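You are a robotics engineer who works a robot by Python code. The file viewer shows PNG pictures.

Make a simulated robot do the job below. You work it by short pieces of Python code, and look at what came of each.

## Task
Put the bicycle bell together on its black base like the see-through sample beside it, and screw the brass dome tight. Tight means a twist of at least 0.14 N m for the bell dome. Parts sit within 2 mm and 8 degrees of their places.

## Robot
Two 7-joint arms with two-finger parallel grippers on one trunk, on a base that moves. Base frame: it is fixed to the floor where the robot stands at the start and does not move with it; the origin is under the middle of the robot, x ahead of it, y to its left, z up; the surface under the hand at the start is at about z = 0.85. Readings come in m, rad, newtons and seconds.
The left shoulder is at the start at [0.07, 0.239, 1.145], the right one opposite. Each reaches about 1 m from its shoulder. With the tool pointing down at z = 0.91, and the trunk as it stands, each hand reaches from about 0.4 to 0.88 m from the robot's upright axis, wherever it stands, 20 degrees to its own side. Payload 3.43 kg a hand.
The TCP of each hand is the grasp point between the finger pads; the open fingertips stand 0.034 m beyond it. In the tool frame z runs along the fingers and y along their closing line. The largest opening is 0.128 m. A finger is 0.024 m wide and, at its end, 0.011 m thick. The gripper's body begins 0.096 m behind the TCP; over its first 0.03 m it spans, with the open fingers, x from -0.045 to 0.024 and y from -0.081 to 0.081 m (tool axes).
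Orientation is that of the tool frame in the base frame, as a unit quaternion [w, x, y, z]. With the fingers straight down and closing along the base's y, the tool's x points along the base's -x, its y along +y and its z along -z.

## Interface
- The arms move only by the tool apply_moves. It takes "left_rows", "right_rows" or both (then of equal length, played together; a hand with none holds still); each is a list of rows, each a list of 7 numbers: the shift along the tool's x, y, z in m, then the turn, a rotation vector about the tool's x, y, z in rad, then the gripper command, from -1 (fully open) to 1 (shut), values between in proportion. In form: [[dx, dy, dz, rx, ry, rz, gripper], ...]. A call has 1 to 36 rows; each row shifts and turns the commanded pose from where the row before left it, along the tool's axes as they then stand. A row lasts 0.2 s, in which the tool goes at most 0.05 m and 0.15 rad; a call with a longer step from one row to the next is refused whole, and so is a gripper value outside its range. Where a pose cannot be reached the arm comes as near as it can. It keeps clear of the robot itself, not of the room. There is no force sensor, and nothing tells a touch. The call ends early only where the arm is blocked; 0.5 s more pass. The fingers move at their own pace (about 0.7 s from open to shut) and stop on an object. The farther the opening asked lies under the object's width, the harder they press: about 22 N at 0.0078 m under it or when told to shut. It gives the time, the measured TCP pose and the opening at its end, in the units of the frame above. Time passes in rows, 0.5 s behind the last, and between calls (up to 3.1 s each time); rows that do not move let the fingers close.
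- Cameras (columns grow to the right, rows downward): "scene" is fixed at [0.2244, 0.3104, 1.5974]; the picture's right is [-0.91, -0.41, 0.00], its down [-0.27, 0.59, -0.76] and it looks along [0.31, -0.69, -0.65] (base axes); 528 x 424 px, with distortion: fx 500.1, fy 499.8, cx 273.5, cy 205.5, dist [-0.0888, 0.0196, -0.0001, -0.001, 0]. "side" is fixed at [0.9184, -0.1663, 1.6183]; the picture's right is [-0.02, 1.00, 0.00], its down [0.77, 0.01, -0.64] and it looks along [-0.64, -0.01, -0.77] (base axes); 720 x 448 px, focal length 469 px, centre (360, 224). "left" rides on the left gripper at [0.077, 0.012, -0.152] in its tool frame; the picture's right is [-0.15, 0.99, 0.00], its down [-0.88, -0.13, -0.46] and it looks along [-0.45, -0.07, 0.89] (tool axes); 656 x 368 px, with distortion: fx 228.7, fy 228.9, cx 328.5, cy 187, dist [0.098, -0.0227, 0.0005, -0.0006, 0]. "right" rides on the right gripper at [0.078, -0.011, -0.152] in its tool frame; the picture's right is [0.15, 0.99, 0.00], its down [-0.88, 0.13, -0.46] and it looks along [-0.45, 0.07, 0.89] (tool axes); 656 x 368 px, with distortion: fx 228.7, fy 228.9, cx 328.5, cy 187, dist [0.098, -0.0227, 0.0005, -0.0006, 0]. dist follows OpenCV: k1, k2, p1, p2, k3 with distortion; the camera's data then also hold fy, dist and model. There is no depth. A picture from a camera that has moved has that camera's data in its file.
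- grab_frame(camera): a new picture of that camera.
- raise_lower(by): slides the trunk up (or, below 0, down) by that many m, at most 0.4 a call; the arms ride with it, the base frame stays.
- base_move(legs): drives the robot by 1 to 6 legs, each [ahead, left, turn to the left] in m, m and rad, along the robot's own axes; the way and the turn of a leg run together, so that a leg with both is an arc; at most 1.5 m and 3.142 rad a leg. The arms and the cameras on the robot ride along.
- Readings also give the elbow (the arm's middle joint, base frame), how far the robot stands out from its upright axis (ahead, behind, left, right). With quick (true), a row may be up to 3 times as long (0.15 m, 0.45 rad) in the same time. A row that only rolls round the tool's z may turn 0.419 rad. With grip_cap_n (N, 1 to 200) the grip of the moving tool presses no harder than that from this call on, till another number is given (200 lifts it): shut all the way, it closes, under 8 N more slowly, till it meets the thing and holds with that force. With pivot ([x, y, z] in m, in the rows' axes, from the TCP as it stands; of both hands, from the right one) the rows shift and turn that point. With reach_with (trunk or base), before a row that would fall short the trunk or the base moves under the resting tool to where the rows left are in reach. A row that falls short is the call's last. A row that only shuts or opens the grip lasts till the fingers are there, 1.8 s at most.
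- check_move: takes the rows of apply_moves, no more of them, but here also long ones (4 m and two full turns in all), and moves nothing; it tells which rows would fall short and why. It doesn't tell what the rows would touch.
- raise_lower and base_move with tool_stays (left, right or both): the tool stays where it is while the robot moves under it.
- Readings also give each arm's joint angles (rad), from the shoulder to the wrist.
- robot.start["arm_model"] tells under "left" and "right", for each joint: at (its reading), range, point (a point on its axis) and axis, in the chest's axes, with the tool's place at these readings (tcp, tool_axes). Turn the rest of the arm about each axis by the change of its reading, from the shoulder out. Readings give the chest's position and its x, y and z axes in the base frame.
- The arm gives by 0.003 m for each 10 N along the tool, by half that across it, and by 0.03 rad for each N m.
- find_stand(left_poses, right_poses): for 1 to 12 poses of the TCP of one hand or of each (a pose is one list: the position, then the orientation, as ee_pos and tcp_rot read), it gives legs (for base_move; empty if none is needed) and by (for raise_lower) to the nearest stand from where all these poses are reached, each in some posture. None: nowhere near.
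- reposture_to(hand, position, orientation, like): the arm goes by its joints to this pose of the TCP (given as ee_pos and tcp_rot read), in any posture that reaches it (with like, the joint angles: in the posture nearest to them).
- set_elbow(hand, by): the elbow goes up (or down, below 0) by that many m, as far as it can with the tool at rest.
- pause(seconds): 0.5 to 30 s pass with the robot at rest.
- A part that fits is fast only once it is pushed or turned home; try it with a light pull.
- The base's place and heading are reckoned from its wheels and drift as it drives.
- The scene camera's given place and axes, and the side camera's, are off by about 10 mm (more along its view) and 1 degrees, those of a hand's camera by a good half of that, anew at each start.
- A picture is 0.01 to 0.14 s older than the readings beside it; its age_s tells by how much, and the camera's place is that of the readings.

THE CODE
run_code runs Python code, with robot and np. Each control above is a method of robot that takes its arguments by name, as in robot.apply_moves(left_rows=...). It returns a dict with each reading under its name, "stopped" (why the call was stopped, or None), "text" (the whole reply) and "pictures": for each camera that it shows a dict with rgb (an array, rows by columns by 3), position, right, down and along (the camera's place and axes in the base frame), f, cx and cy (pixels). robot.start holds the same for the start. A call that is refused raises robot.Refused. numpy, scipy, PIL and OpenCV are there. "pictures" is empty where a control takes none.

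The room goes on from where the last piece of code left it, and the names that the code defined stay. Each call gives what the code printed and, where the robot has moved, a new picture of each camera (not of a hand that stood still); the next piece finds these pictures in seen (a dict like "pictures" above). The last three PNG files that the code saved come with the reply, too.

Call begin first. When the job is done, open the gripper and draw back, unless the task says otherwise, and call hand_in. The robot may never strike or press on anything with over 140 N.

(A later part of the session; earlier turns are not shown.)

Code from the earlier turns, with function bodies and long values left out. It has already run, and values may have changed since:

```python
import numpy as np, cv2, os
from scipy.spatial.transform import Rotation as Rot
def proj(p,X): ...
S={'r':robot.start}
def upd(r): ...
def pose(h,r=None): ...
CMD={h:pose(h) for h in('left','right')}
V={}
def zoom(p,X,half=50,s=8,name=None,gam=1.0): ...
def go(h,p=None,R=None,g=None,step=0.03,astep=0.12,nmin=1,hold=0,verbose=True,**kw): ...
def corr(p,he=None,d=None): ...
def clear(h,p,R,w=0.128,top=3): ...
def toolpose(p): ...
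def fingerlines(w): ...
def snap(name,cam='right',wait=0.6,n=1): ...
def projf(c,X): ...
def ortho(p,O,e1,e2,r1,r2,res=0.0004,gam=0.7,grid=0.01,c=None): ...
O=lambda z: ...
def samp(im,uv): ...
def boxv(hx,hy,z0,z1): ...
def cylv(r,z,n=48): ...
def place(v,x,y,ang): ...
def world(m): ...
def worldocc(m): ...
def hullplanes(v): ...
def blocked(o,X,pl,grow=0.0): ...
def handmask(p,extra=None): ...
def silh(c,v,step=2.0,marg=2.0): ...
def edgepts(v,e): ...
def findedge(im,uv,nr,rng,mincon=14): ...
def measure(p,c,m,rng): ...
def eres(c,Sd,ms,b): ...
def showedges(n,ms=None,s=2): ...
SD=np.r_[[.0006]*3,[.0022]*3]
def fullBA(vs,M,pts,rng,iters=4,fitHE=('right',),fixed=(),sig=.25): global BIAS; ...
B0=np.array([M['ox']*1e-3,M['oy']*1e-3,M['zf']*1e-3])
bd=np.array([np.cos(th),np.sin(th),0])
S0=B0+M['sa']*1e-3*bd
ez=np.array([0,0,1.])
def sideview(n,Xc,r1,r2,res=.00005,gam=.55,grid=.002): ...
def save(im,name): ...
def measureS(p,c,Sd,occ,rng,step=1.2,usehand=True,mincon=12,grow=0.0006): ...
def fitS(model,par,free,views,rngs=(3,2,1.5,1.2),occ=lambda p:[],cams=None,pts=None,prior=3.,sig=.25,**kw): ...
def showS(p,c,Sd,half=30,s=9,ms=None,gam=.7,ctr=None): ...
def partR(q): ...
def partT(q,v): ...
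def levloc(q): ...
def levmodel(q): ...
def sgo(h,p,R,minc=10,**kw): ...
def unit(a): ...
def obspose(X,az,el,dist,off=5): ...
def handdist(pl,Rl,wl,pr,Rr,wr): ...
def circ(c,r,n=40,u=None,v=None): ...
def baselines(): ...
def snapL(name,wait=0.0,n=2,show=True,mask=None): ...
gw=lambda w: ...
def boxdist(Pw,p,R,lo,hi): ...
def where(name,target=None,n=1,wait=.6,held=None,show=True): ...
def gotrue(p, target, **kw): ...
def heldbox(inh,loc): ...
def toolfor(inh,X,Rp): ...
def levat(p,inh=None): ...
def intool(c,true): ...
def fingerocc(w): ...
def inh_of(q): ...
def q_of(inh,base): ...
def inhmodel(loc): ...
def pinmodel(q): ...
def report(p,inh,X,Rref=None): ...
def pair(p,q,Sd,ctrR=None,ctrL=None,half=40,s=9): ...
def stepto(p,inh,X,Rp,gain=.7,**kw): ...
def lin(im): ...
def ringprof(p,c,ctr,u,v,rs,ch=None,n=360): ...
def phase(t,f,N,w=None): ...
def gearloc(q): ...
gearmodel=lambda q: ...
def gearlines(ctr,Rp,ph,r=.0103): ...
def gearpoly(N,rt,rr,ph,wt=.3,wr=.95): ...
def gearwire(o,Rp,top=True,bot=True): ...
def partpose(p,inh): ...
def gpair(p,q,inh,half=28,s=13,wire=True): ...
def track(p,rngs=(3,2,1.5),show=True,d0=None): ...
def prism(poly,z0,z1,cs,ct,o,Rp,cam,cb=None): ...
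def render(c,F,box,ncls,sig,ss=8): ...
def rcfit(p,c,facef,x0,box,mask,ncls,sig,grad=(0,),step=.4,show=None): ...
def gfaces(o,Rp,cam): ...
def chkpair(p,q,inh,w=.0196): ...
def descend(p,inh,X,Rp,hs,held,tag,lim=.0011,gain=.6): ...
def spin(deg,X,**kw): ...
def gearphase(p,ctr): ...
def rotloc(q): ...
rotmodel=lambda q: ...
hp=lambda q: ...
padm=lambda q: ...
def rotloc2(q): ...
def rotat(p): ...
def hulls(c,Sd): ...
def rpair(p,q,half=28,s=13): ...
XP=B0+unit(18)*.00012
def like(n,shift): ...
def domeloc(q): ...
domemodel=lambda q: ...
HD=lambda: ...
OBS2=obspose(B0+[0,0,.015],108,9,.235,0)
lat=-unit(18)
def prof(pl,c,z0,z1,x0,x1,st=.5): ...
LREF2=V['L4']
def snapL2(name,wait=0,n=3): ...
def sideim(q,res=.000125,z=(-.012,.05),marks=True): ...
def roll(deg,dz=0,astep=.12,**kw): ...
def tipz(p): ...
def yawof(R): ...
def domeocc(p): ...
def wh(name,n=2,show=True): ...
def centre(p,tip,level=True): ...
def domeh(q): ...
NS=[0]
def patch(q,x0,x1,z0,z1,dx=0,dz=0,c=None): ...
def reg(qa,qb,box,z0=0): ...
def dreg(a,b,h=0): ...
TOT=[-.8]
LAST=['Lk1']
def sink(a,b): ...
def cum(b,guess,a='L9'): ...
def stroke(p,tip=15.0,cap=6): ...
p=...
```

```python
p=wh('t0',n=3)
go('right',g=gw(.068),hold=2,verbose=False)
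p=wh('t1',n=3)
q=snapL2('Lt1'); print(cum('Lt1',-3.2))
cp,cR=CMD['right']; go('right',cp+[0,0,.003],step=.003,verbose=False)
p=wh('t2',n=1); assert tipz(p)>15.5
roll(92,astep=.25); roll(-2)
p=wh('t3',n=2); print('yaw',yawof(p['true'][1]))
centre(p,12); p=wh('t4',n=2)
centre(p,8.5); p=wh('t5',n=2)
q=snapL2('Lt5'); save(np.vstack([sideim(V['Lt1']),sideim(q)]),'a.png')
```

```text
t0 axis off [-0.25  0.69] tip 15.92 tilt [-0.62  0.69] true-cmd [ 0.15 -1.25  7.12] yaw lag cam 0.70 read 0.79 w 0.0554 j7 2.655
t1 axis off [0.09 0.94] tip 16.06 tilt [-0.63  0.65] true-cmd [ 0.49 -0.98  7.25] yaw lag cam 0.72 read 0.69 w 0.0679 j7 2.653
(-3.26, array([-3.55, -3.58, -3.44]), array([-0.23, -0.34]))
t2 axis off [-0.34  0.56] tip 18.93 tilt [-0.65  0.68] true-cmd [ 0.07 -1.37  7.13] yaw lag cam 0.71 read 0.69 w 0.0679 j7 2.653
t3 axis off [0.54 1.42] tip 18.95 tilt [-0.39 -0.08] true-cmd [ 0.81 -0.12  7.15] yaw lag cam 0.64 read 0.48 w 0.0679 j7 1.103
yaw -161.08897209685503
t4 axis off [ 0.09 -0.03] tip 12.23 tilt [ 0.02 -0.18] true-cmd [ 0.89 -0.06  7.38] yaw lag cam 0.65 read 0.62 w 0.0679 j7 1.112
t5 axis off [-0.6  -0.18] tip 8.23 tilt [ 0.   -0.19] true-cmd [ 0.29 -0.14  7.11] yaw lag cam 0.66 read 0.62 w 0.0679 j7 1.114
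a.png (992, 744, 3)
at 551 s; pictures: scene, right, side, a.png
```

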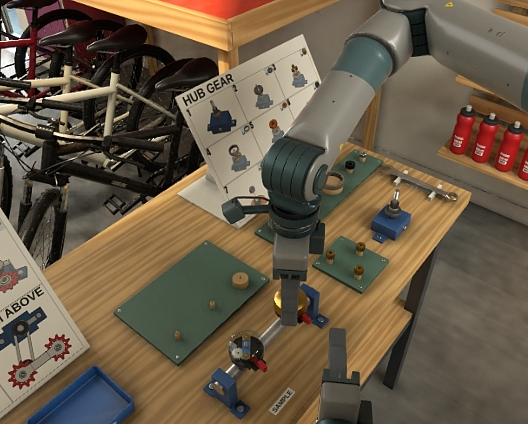

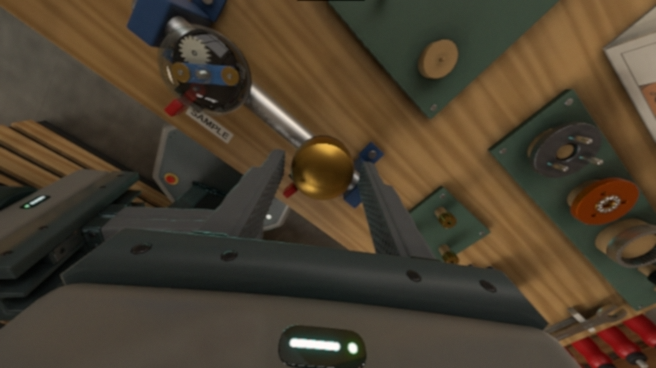

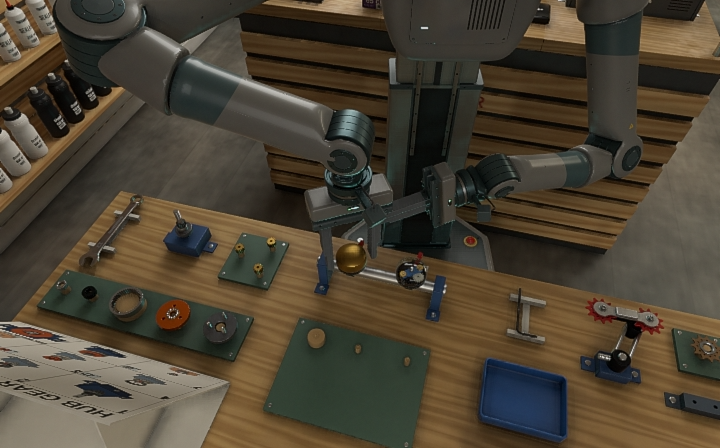

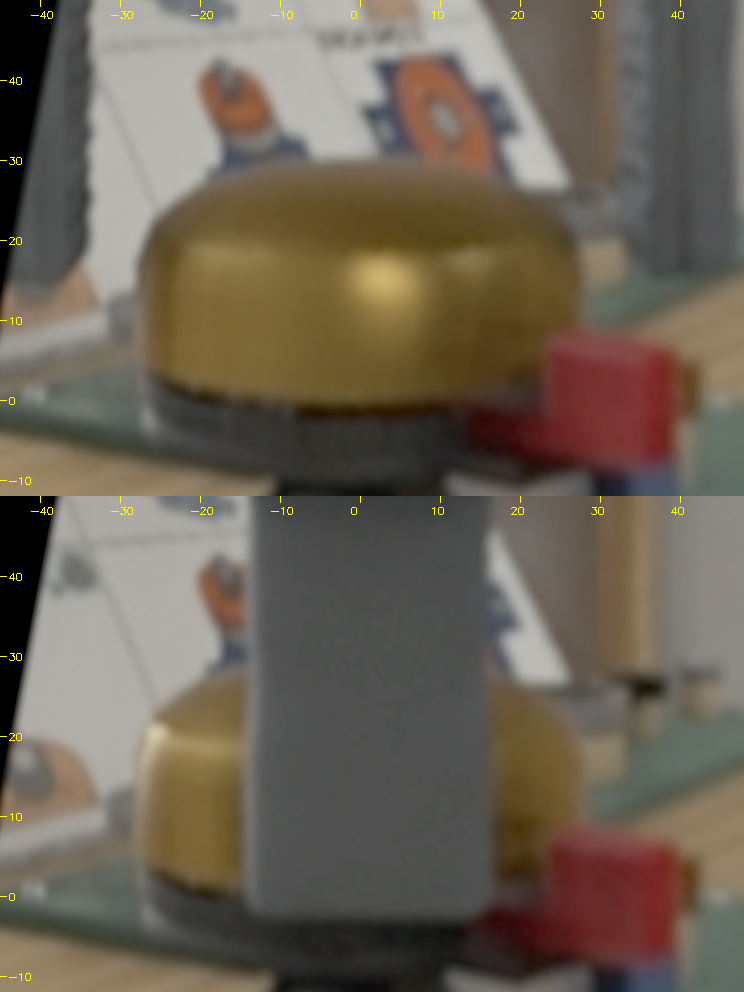

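```python
centre(p,8.5); p=wh('u0',n=2)
go('right',g=gw(.060),verbose=False); go('right',g=1.,hold=4,grip_cap_n=8,verbose=False)
p=wh('u1',n=2); l0=p['lag']
def rdlag(): return np.degrees(Rot.from_matrix(pose('right')[1]@CMD['right'][1].T).as_rotvec())[2]
for i,d in enumerate([1,1,2,4,8,16]):
    roll(-d,astep=.06); r0=rdlag(); j0=S['r']['right_joint angles'][6]
    p=wh(f'u{i+2}',n=2,show=False); print('step',d,'read right after %.2f'%r0,'cam %.2f'%p['lag'],'rel %.2f'%(p['lag']-l0),'w',p['w'],'tip %.2f'%tipz(p),j0,S['r']['right_joint angles'][6])
```

```text
u0 axis off [-0.19 -0.02] tip 8.31 tilt [-0.22  0.29] true-cmd [ 0.22 -0.3   6.93] yaw lag cam 0.64 read 0.62 w 0.0679 j7 1.103
u1 axis off [-0.12  0.01] tip 8.44 tilt [0.15 0.43] true-cmd [ 0.09 -0.35  7.06] yaw lag cam 0.64 read 0.73 w 0.0555 j7 1.108
step 1 read right after 0.92 cam 0.88 rel 0.23 w 0.0555 tip 8.24 1.121 1.121
step 1 read right after 0.87 cam 0.85 rel 0.21 w 0.0557 tip 8.34 1.136 1.136
step 2 read right after 0.79 cam 0.79 rel 0.15 w 0.0555 tip 8.43 1.178 1.176
step 4 read right after 0.64 cam 0.70 rel 0.05 w 0.0548 tip 8.49 1.241 1.241
step 8 read right after 1.17 cam 1.10 rel 0.46 w 0.0553 tip 8.61 1.375 1.377
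step 16 read right after 0.87 cam 0.63 rel -0.01 w 0.0547 tip 8.67 1.656 1.658
at 565 s; pictures: scene, right, side
```

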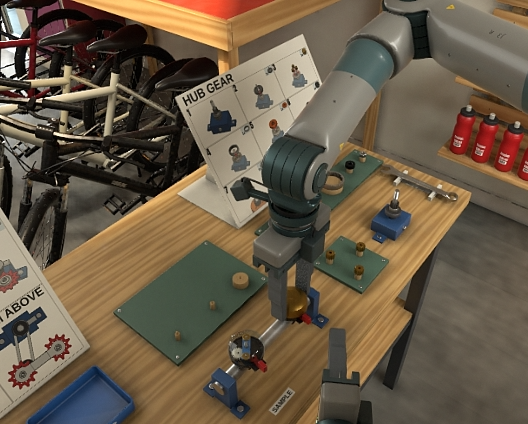

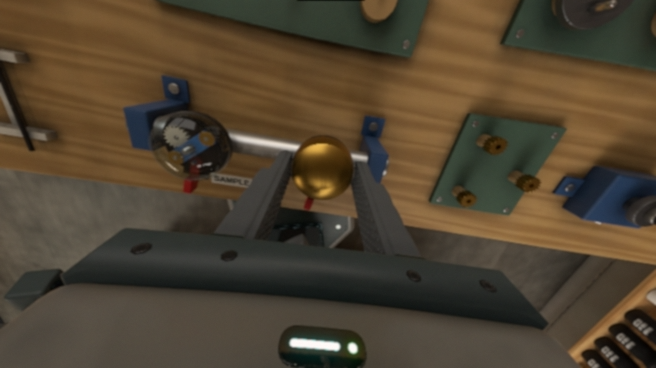

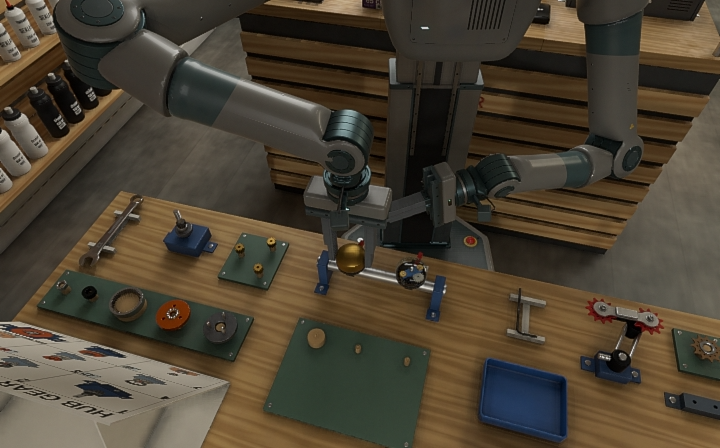

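```python
go('right',g=1.,hold=3,grip_cap_n=14,verbose=False)
p=wh('v0',n=2); l1=p['lag']; tot=0
for i,d in enumerate([.7,.7,.7,1,1,2,2,3,3,3,3,3]):
    roll(-d,astep=.06); r0=rdlag(); tot+=d; w0=S['r']['right_width']
    p=wh(f'v{i+1}',n=1,show=False); print('at %.1f'%tot,'read right after %.2f'%r0,'cam %.2f'%p['lag'],'rel %.2f'%(p['lag']-l0),'w',w0,p['w'],'tip %.2f'%tipz(p),S['r']['right_joint angles'][6])
    if p['lag']-l0>.9: print('firm'); break
```

```text
v0 axis off [-0.57  0.17] tip 8.65 tilt [-0.38  0.42] true-cmd [-0.08 -0.18  7.26] yaw lag cam 0.71 read 0.76 w 0.0545 j7 1.655
at 0.7 read right after 1.22 cam 1.35 rel 0.71 w 0.0545 0.0545 tip 8.56 1.656
at 1.4 read right after 1.24 cam 1.19 rel 0.54 w 0.0548 0.0546 tip 8.59 1.674
at 2.1 read right after 1.70 cam 1.62 rel 0.97 w 0.0548 0.0548 tip 8.62 1.679
firm
at 570 s; pictures: scene, side
```

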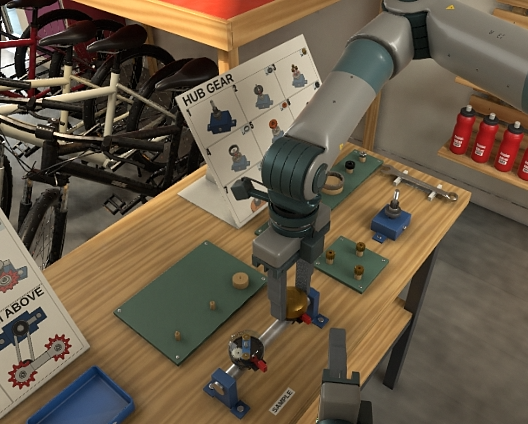

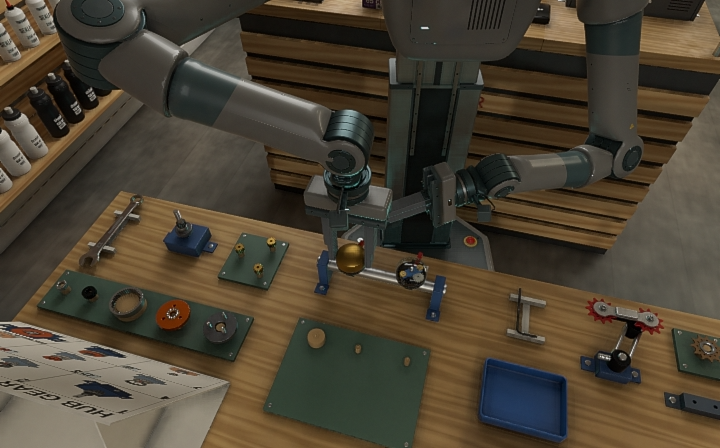

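```python
p=wh('w0',n=3); a0=yawof(p['true'][1])
go('right',g=gw(.070),hold=2,verbose=False)
p=wh('w1',n=3); print('spring-back deg %.2f'%(yawof(p['true'][1])-a0))
cp,cR=CMD['right']; go('right',cp+[0,0,.012],step=.004,verbose=False)
p=wh('w2',n=1); assert tipz(p)>17
roll(-252-(yawof(CMD['right'][1])-360*(yawof(CMD['right'][1])>0)),astep=.25)
p=wh('w3',n=1)
q=snapL2('Lw'); print(cum('Lw',-3.2), reg(V['Lt1'],q,(-23,-12,16,23)),reg(V['Lt1'],q,(-16,-6,-1,4)),reg(V['Lt1'],q,(27,41,-10,4)))
save(np.vstack([sideim(V['Lt1']),sideim(q)]),'a.png')
```

```text
w0 axis off [-0.08  0.01] tip 8.53 tilt [-0.18  0.23] true-cmd [ 0.31 -0.25  7.14] yaw lag cam 1.58 read 1.58 w 0.0548 j7 1.681
w1 axis off [ 0.09 -1.04] tip 8.57 tilt [-0.32  0.27] true-cmd [ 0.55 -1.31  7.19] yaw lag cam 0.59 read 0.54 w 0.0693 j7 1.695
spring-back deg -1.00
w2 axis off [-0.3  -0.47] tip 20.62 tilt [-0.29  0.34] true-cmd [ 0.14 -0.78  7.23] yaw lag cam 0.56 read 0.54 w 0.0693 j7 1.695
w3 axis off [ 0.08 -0.24] tip 20.90 tilt [0.06 0.23] true-cmd [ 0.34 -0.49  7.51] yaw lag cam 0.65 read 0.71 w 0.0693 j7 2.672
(-3.23, array([-3.44, -3.4 , -3.42]), array([-0.2 , -0.17])) [-0.41  0.16] [-0.18  0.08] [-0.1   0.05]
a.png (992, 744, 3)
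at 576 s; pictures: scene, right, side, a.png
```

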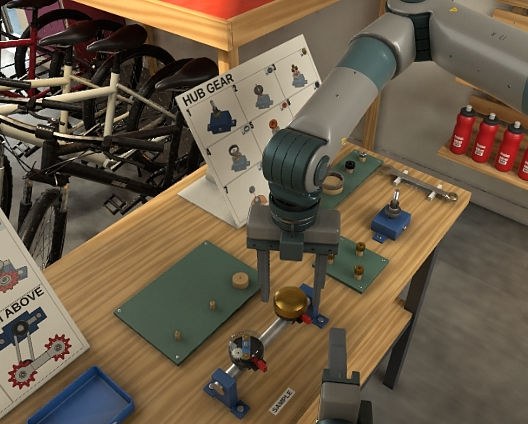

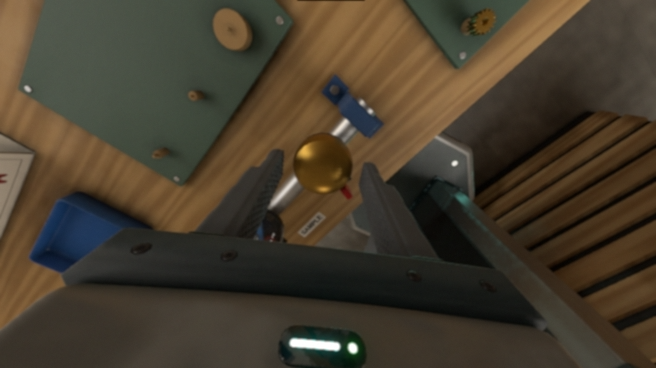

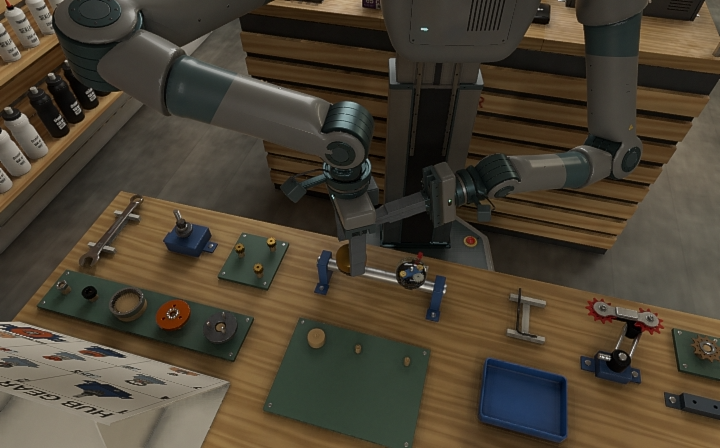

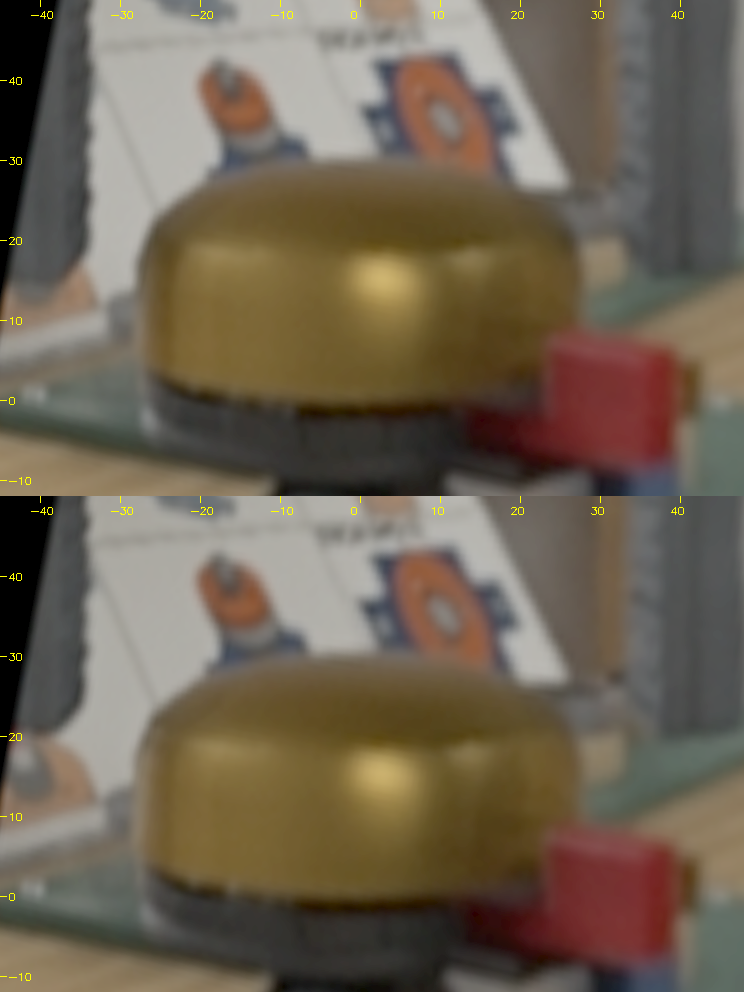

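```python
cp,cR=CMD['right']
go('right',cp+[0,0,.09],step=.02,verbose=False)
roll(90,astep=.25)
qa=snapL2('Lmine',wait=.5,n=5)
tgt=OBS2[0]+.11*bd
print([clear('left',OBS2[0]+t*.11*bd,OBS2[1],0) for t in (0,.25,.5,.75,1)])
sgo('left',tgt,OBS2[1],minc=18,step=.015)
qb=snap('Lsamp','left',1.0,5); qb['sd']=SD*4; qb['skip']=('edge',)
track(qb,(4,3,2,1.5),True,d0=LREF2['d'])
ia=ortho(qa,B0,lat,ez,(-.045,.048),(-.015,.04),res=.0001,gam=.55,c=corr(qa))
ib=ortho(qb,S0,lat,ez,(-.045,.048),(-.015,.04),res=.0001,gam=.55,c=corr(qb))
save(np.vstack([ia,ib]),'a.png')
```

```text
[[(32.1, 'blev'), (41.2, 'table'), (51.2, 'base')], [(37.4, 'blev'), (41.2, 'table'), (51.3, 'base')], [(41.2, 'table'), (51.0, 'hex'), (52.3, 'slev')], [(37.6, 'slev'), (41.2, 'table'), (50.6, 'hex')], [(30.9, 'chain'), (32.1, 'slev'), (41.2, 'table')]]
left at [ 0.3513 -0.0351  0.9366] err mm [0.06 0.09 0.64] rot err deg [ 0.38 -0.12 -0.14] w 0.0
track n 122 med 0.13 d [ 0.33  1.39 -1.81] [-0.18  0.05  0.14] sd [0.16 0.19 0.18]
a.png (1100, 930, 3)
at 583 s; pictures: scene, right, left, side, a.png
```

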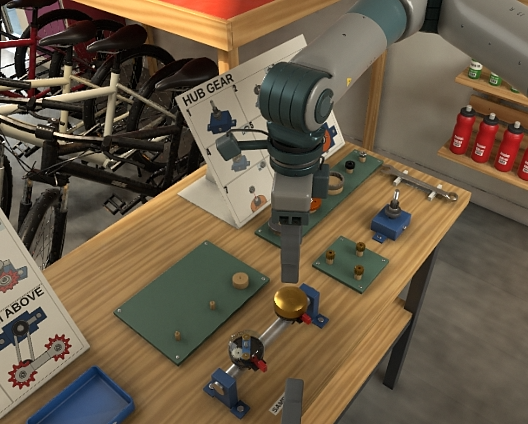

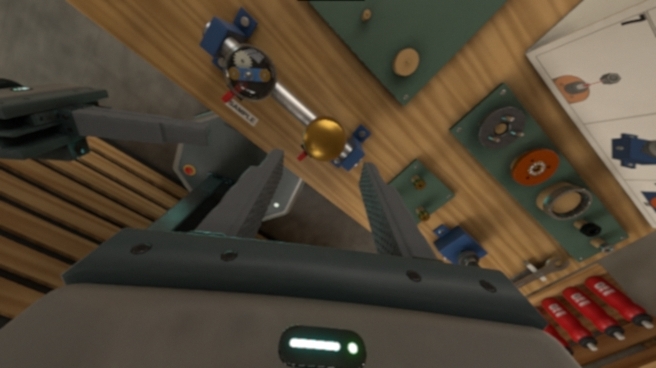

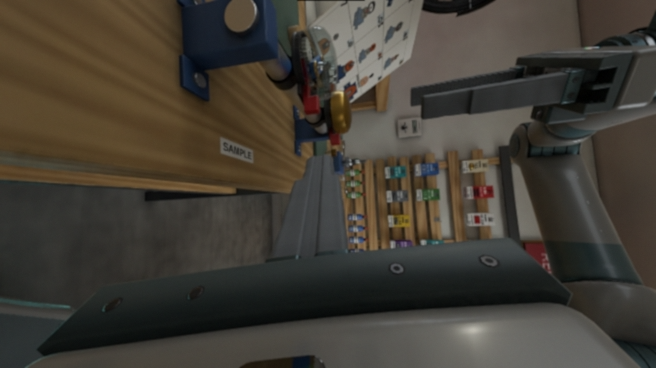

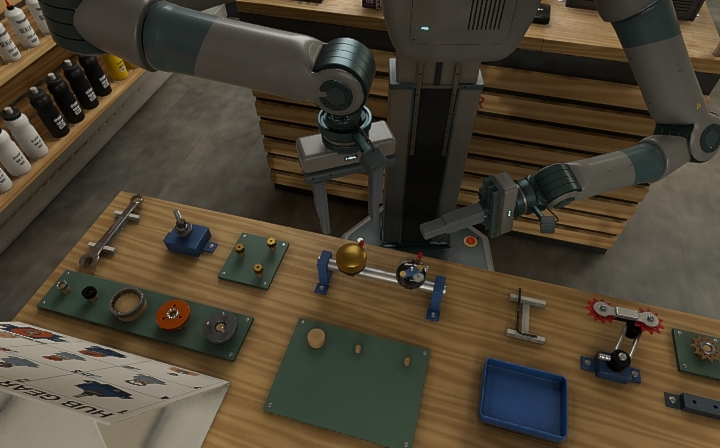

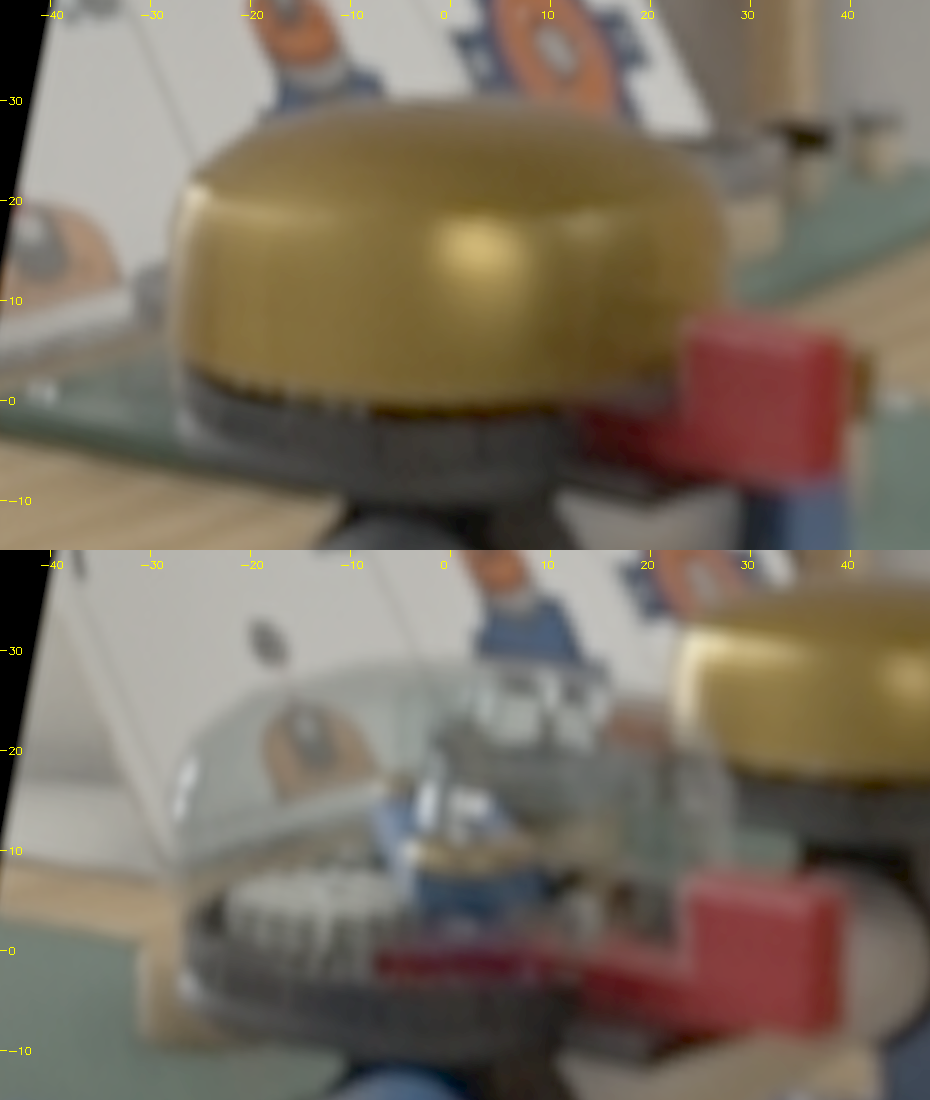

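```python
cp,cR=CMD['left']
sgo('left',cp+[-.02,.02,.05],cR,step=.015,verbose=False)
sgo('left',[.33,.12,1.08],cR,verbose=False)
go('left',g=-1.,hold=3)
cp,cR=CMD['right']
sgo('right',cp+[0,0,.05],cR,verbose=False)
go('right',g=-1.,hold=3,grip_cap_n=200)
upd(robot.pause(seconds=3))
p=snap('fin','right',.5,3); track(p,show=True)
sc=robot.grab_frame(camera='scene')['pictures']['scene']; s0=robot.start['pictures']['scene']
sd_=robot.grab_frame(camera='side')['pictures']['side']; sd0=robot.start['pictures']['side']
save(np.hstack([cv2.resize(x['rgb'],None,fx=1.6,fy=1.6,interpolation=cv2.INTER_CUBIC) for x in (s0,sc)]),'a.png')
save(np.vstack([cv2.resize(x['rgb'][170:],None,fx=1.8,fy=1.8,interpolation=cv2.INTER_CUBIC) for x in (sd0,sd_)]),'b.png')
c=corr(p); save(zoom(p,proj(c,(B0+S0)/2)[0],65,7,gam=.7),'c.png')
```

```text
left at [0.3284 0.1199 1.0806] err mm [-1.6 -0.1  0.6] rot err deg [-0.18 -0.21 -0.14] w 0.1281
right at [ 0.4247 -0.1993  1.115 ] err mm [ 1.6  -1.72  7.79] rot err deg [0.28 0.09 0.76] w 0.1278
track n 173 med 0.10 d [-0.08 -0.28 -0.07] [ 0.07 -0.01  0.07] sd [0.28 0.36 0.28]
a.png (678, 1690, 3)
b.png (1000, 1296, 3)
c.png (910, 910, 3)
at 595 s; pictures: scene, right, left, side, a.png, b.png, c.png
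```

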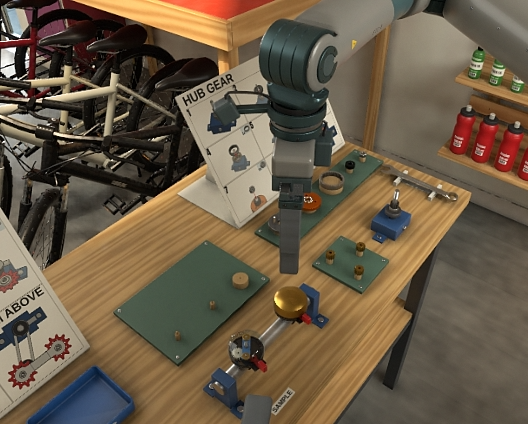

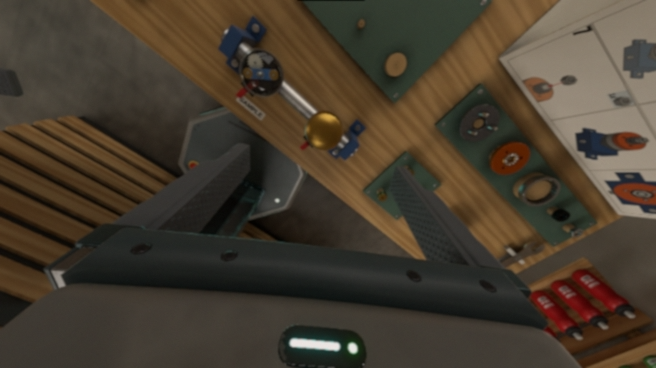

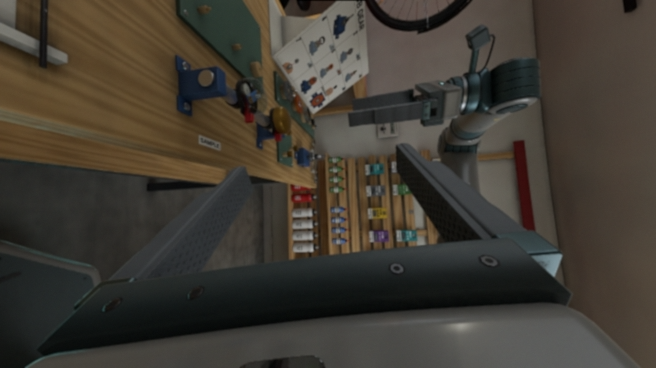

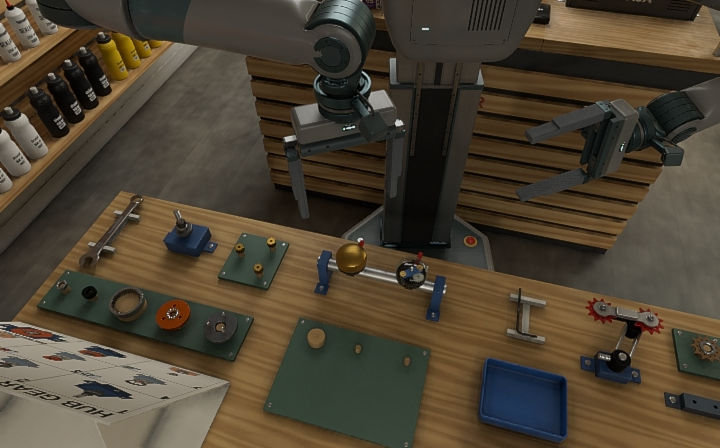

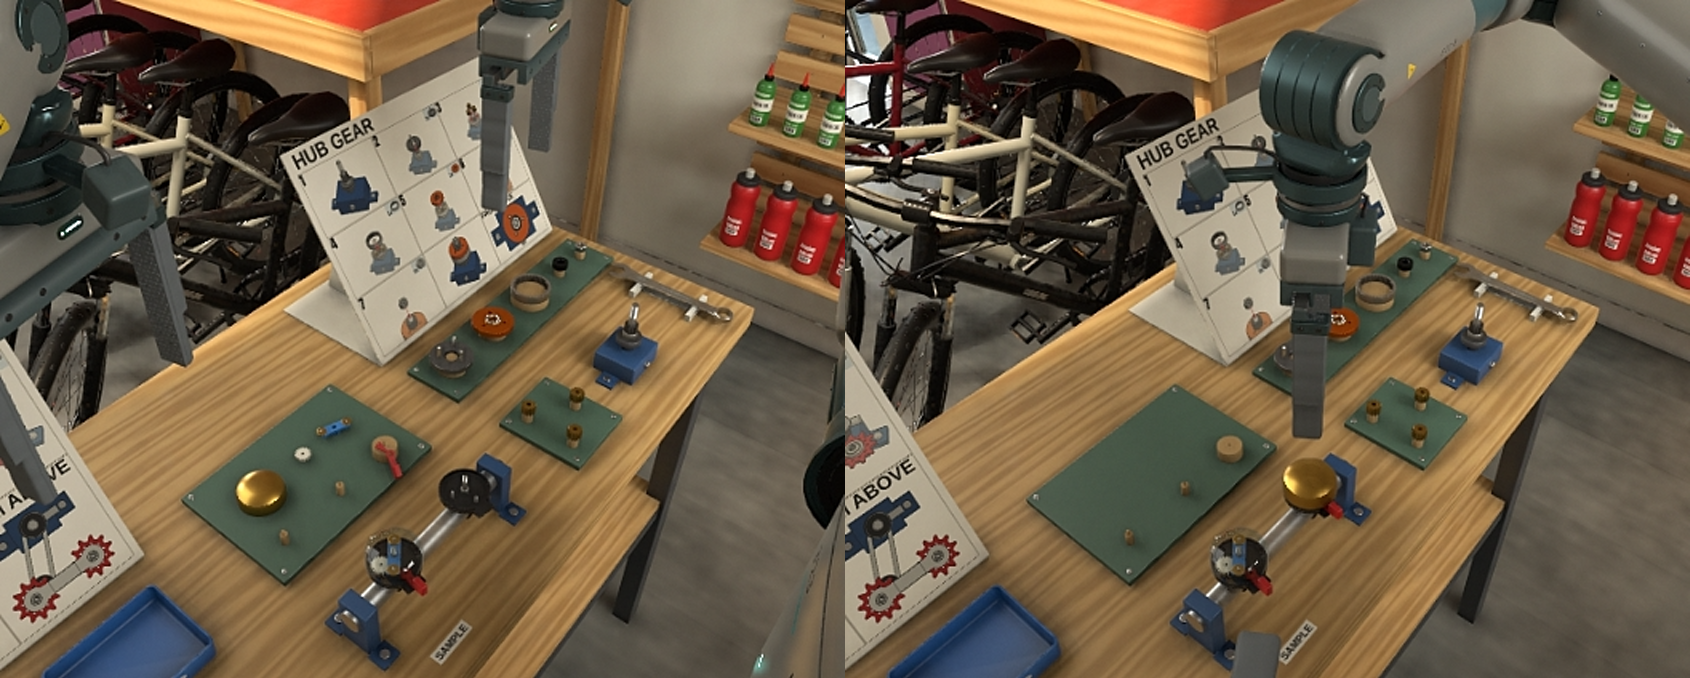

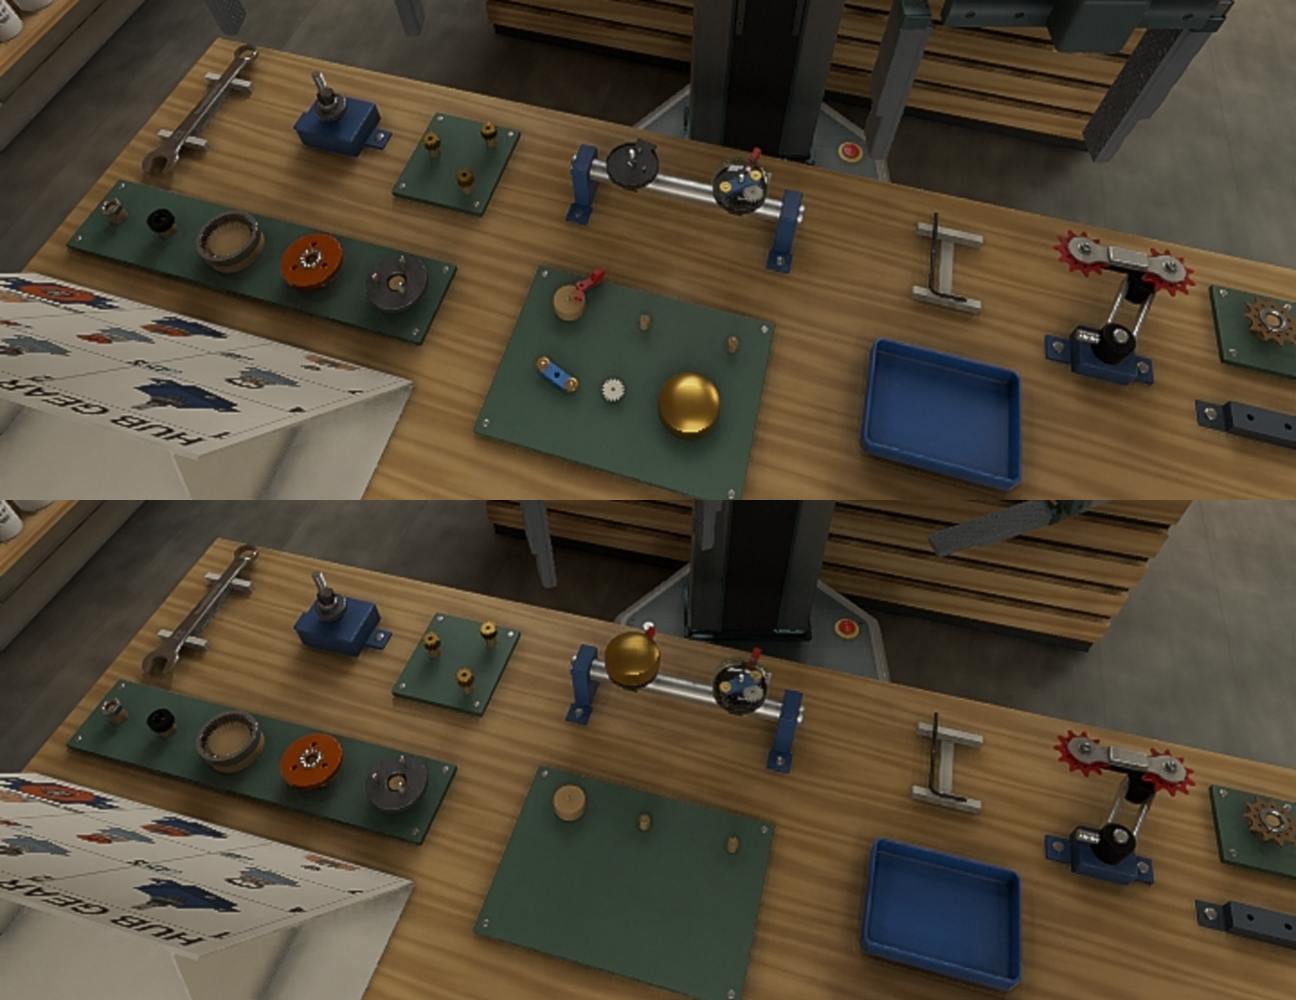

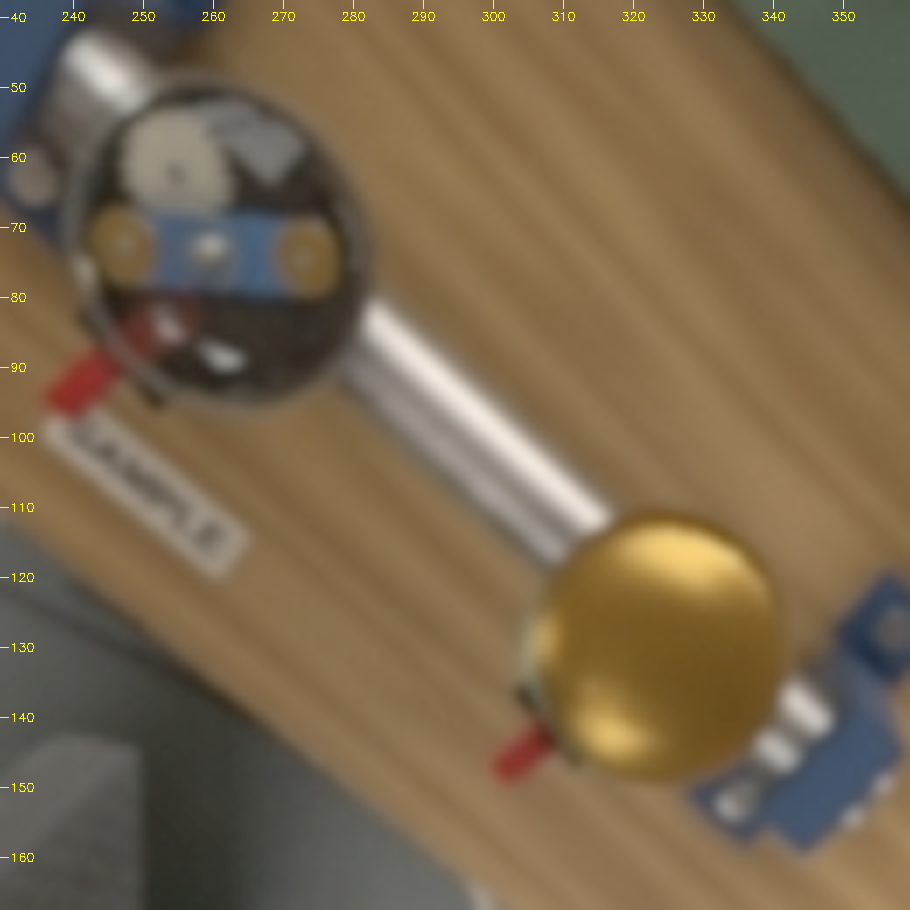

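Request:
hand_in()

```text
Handed in.
```

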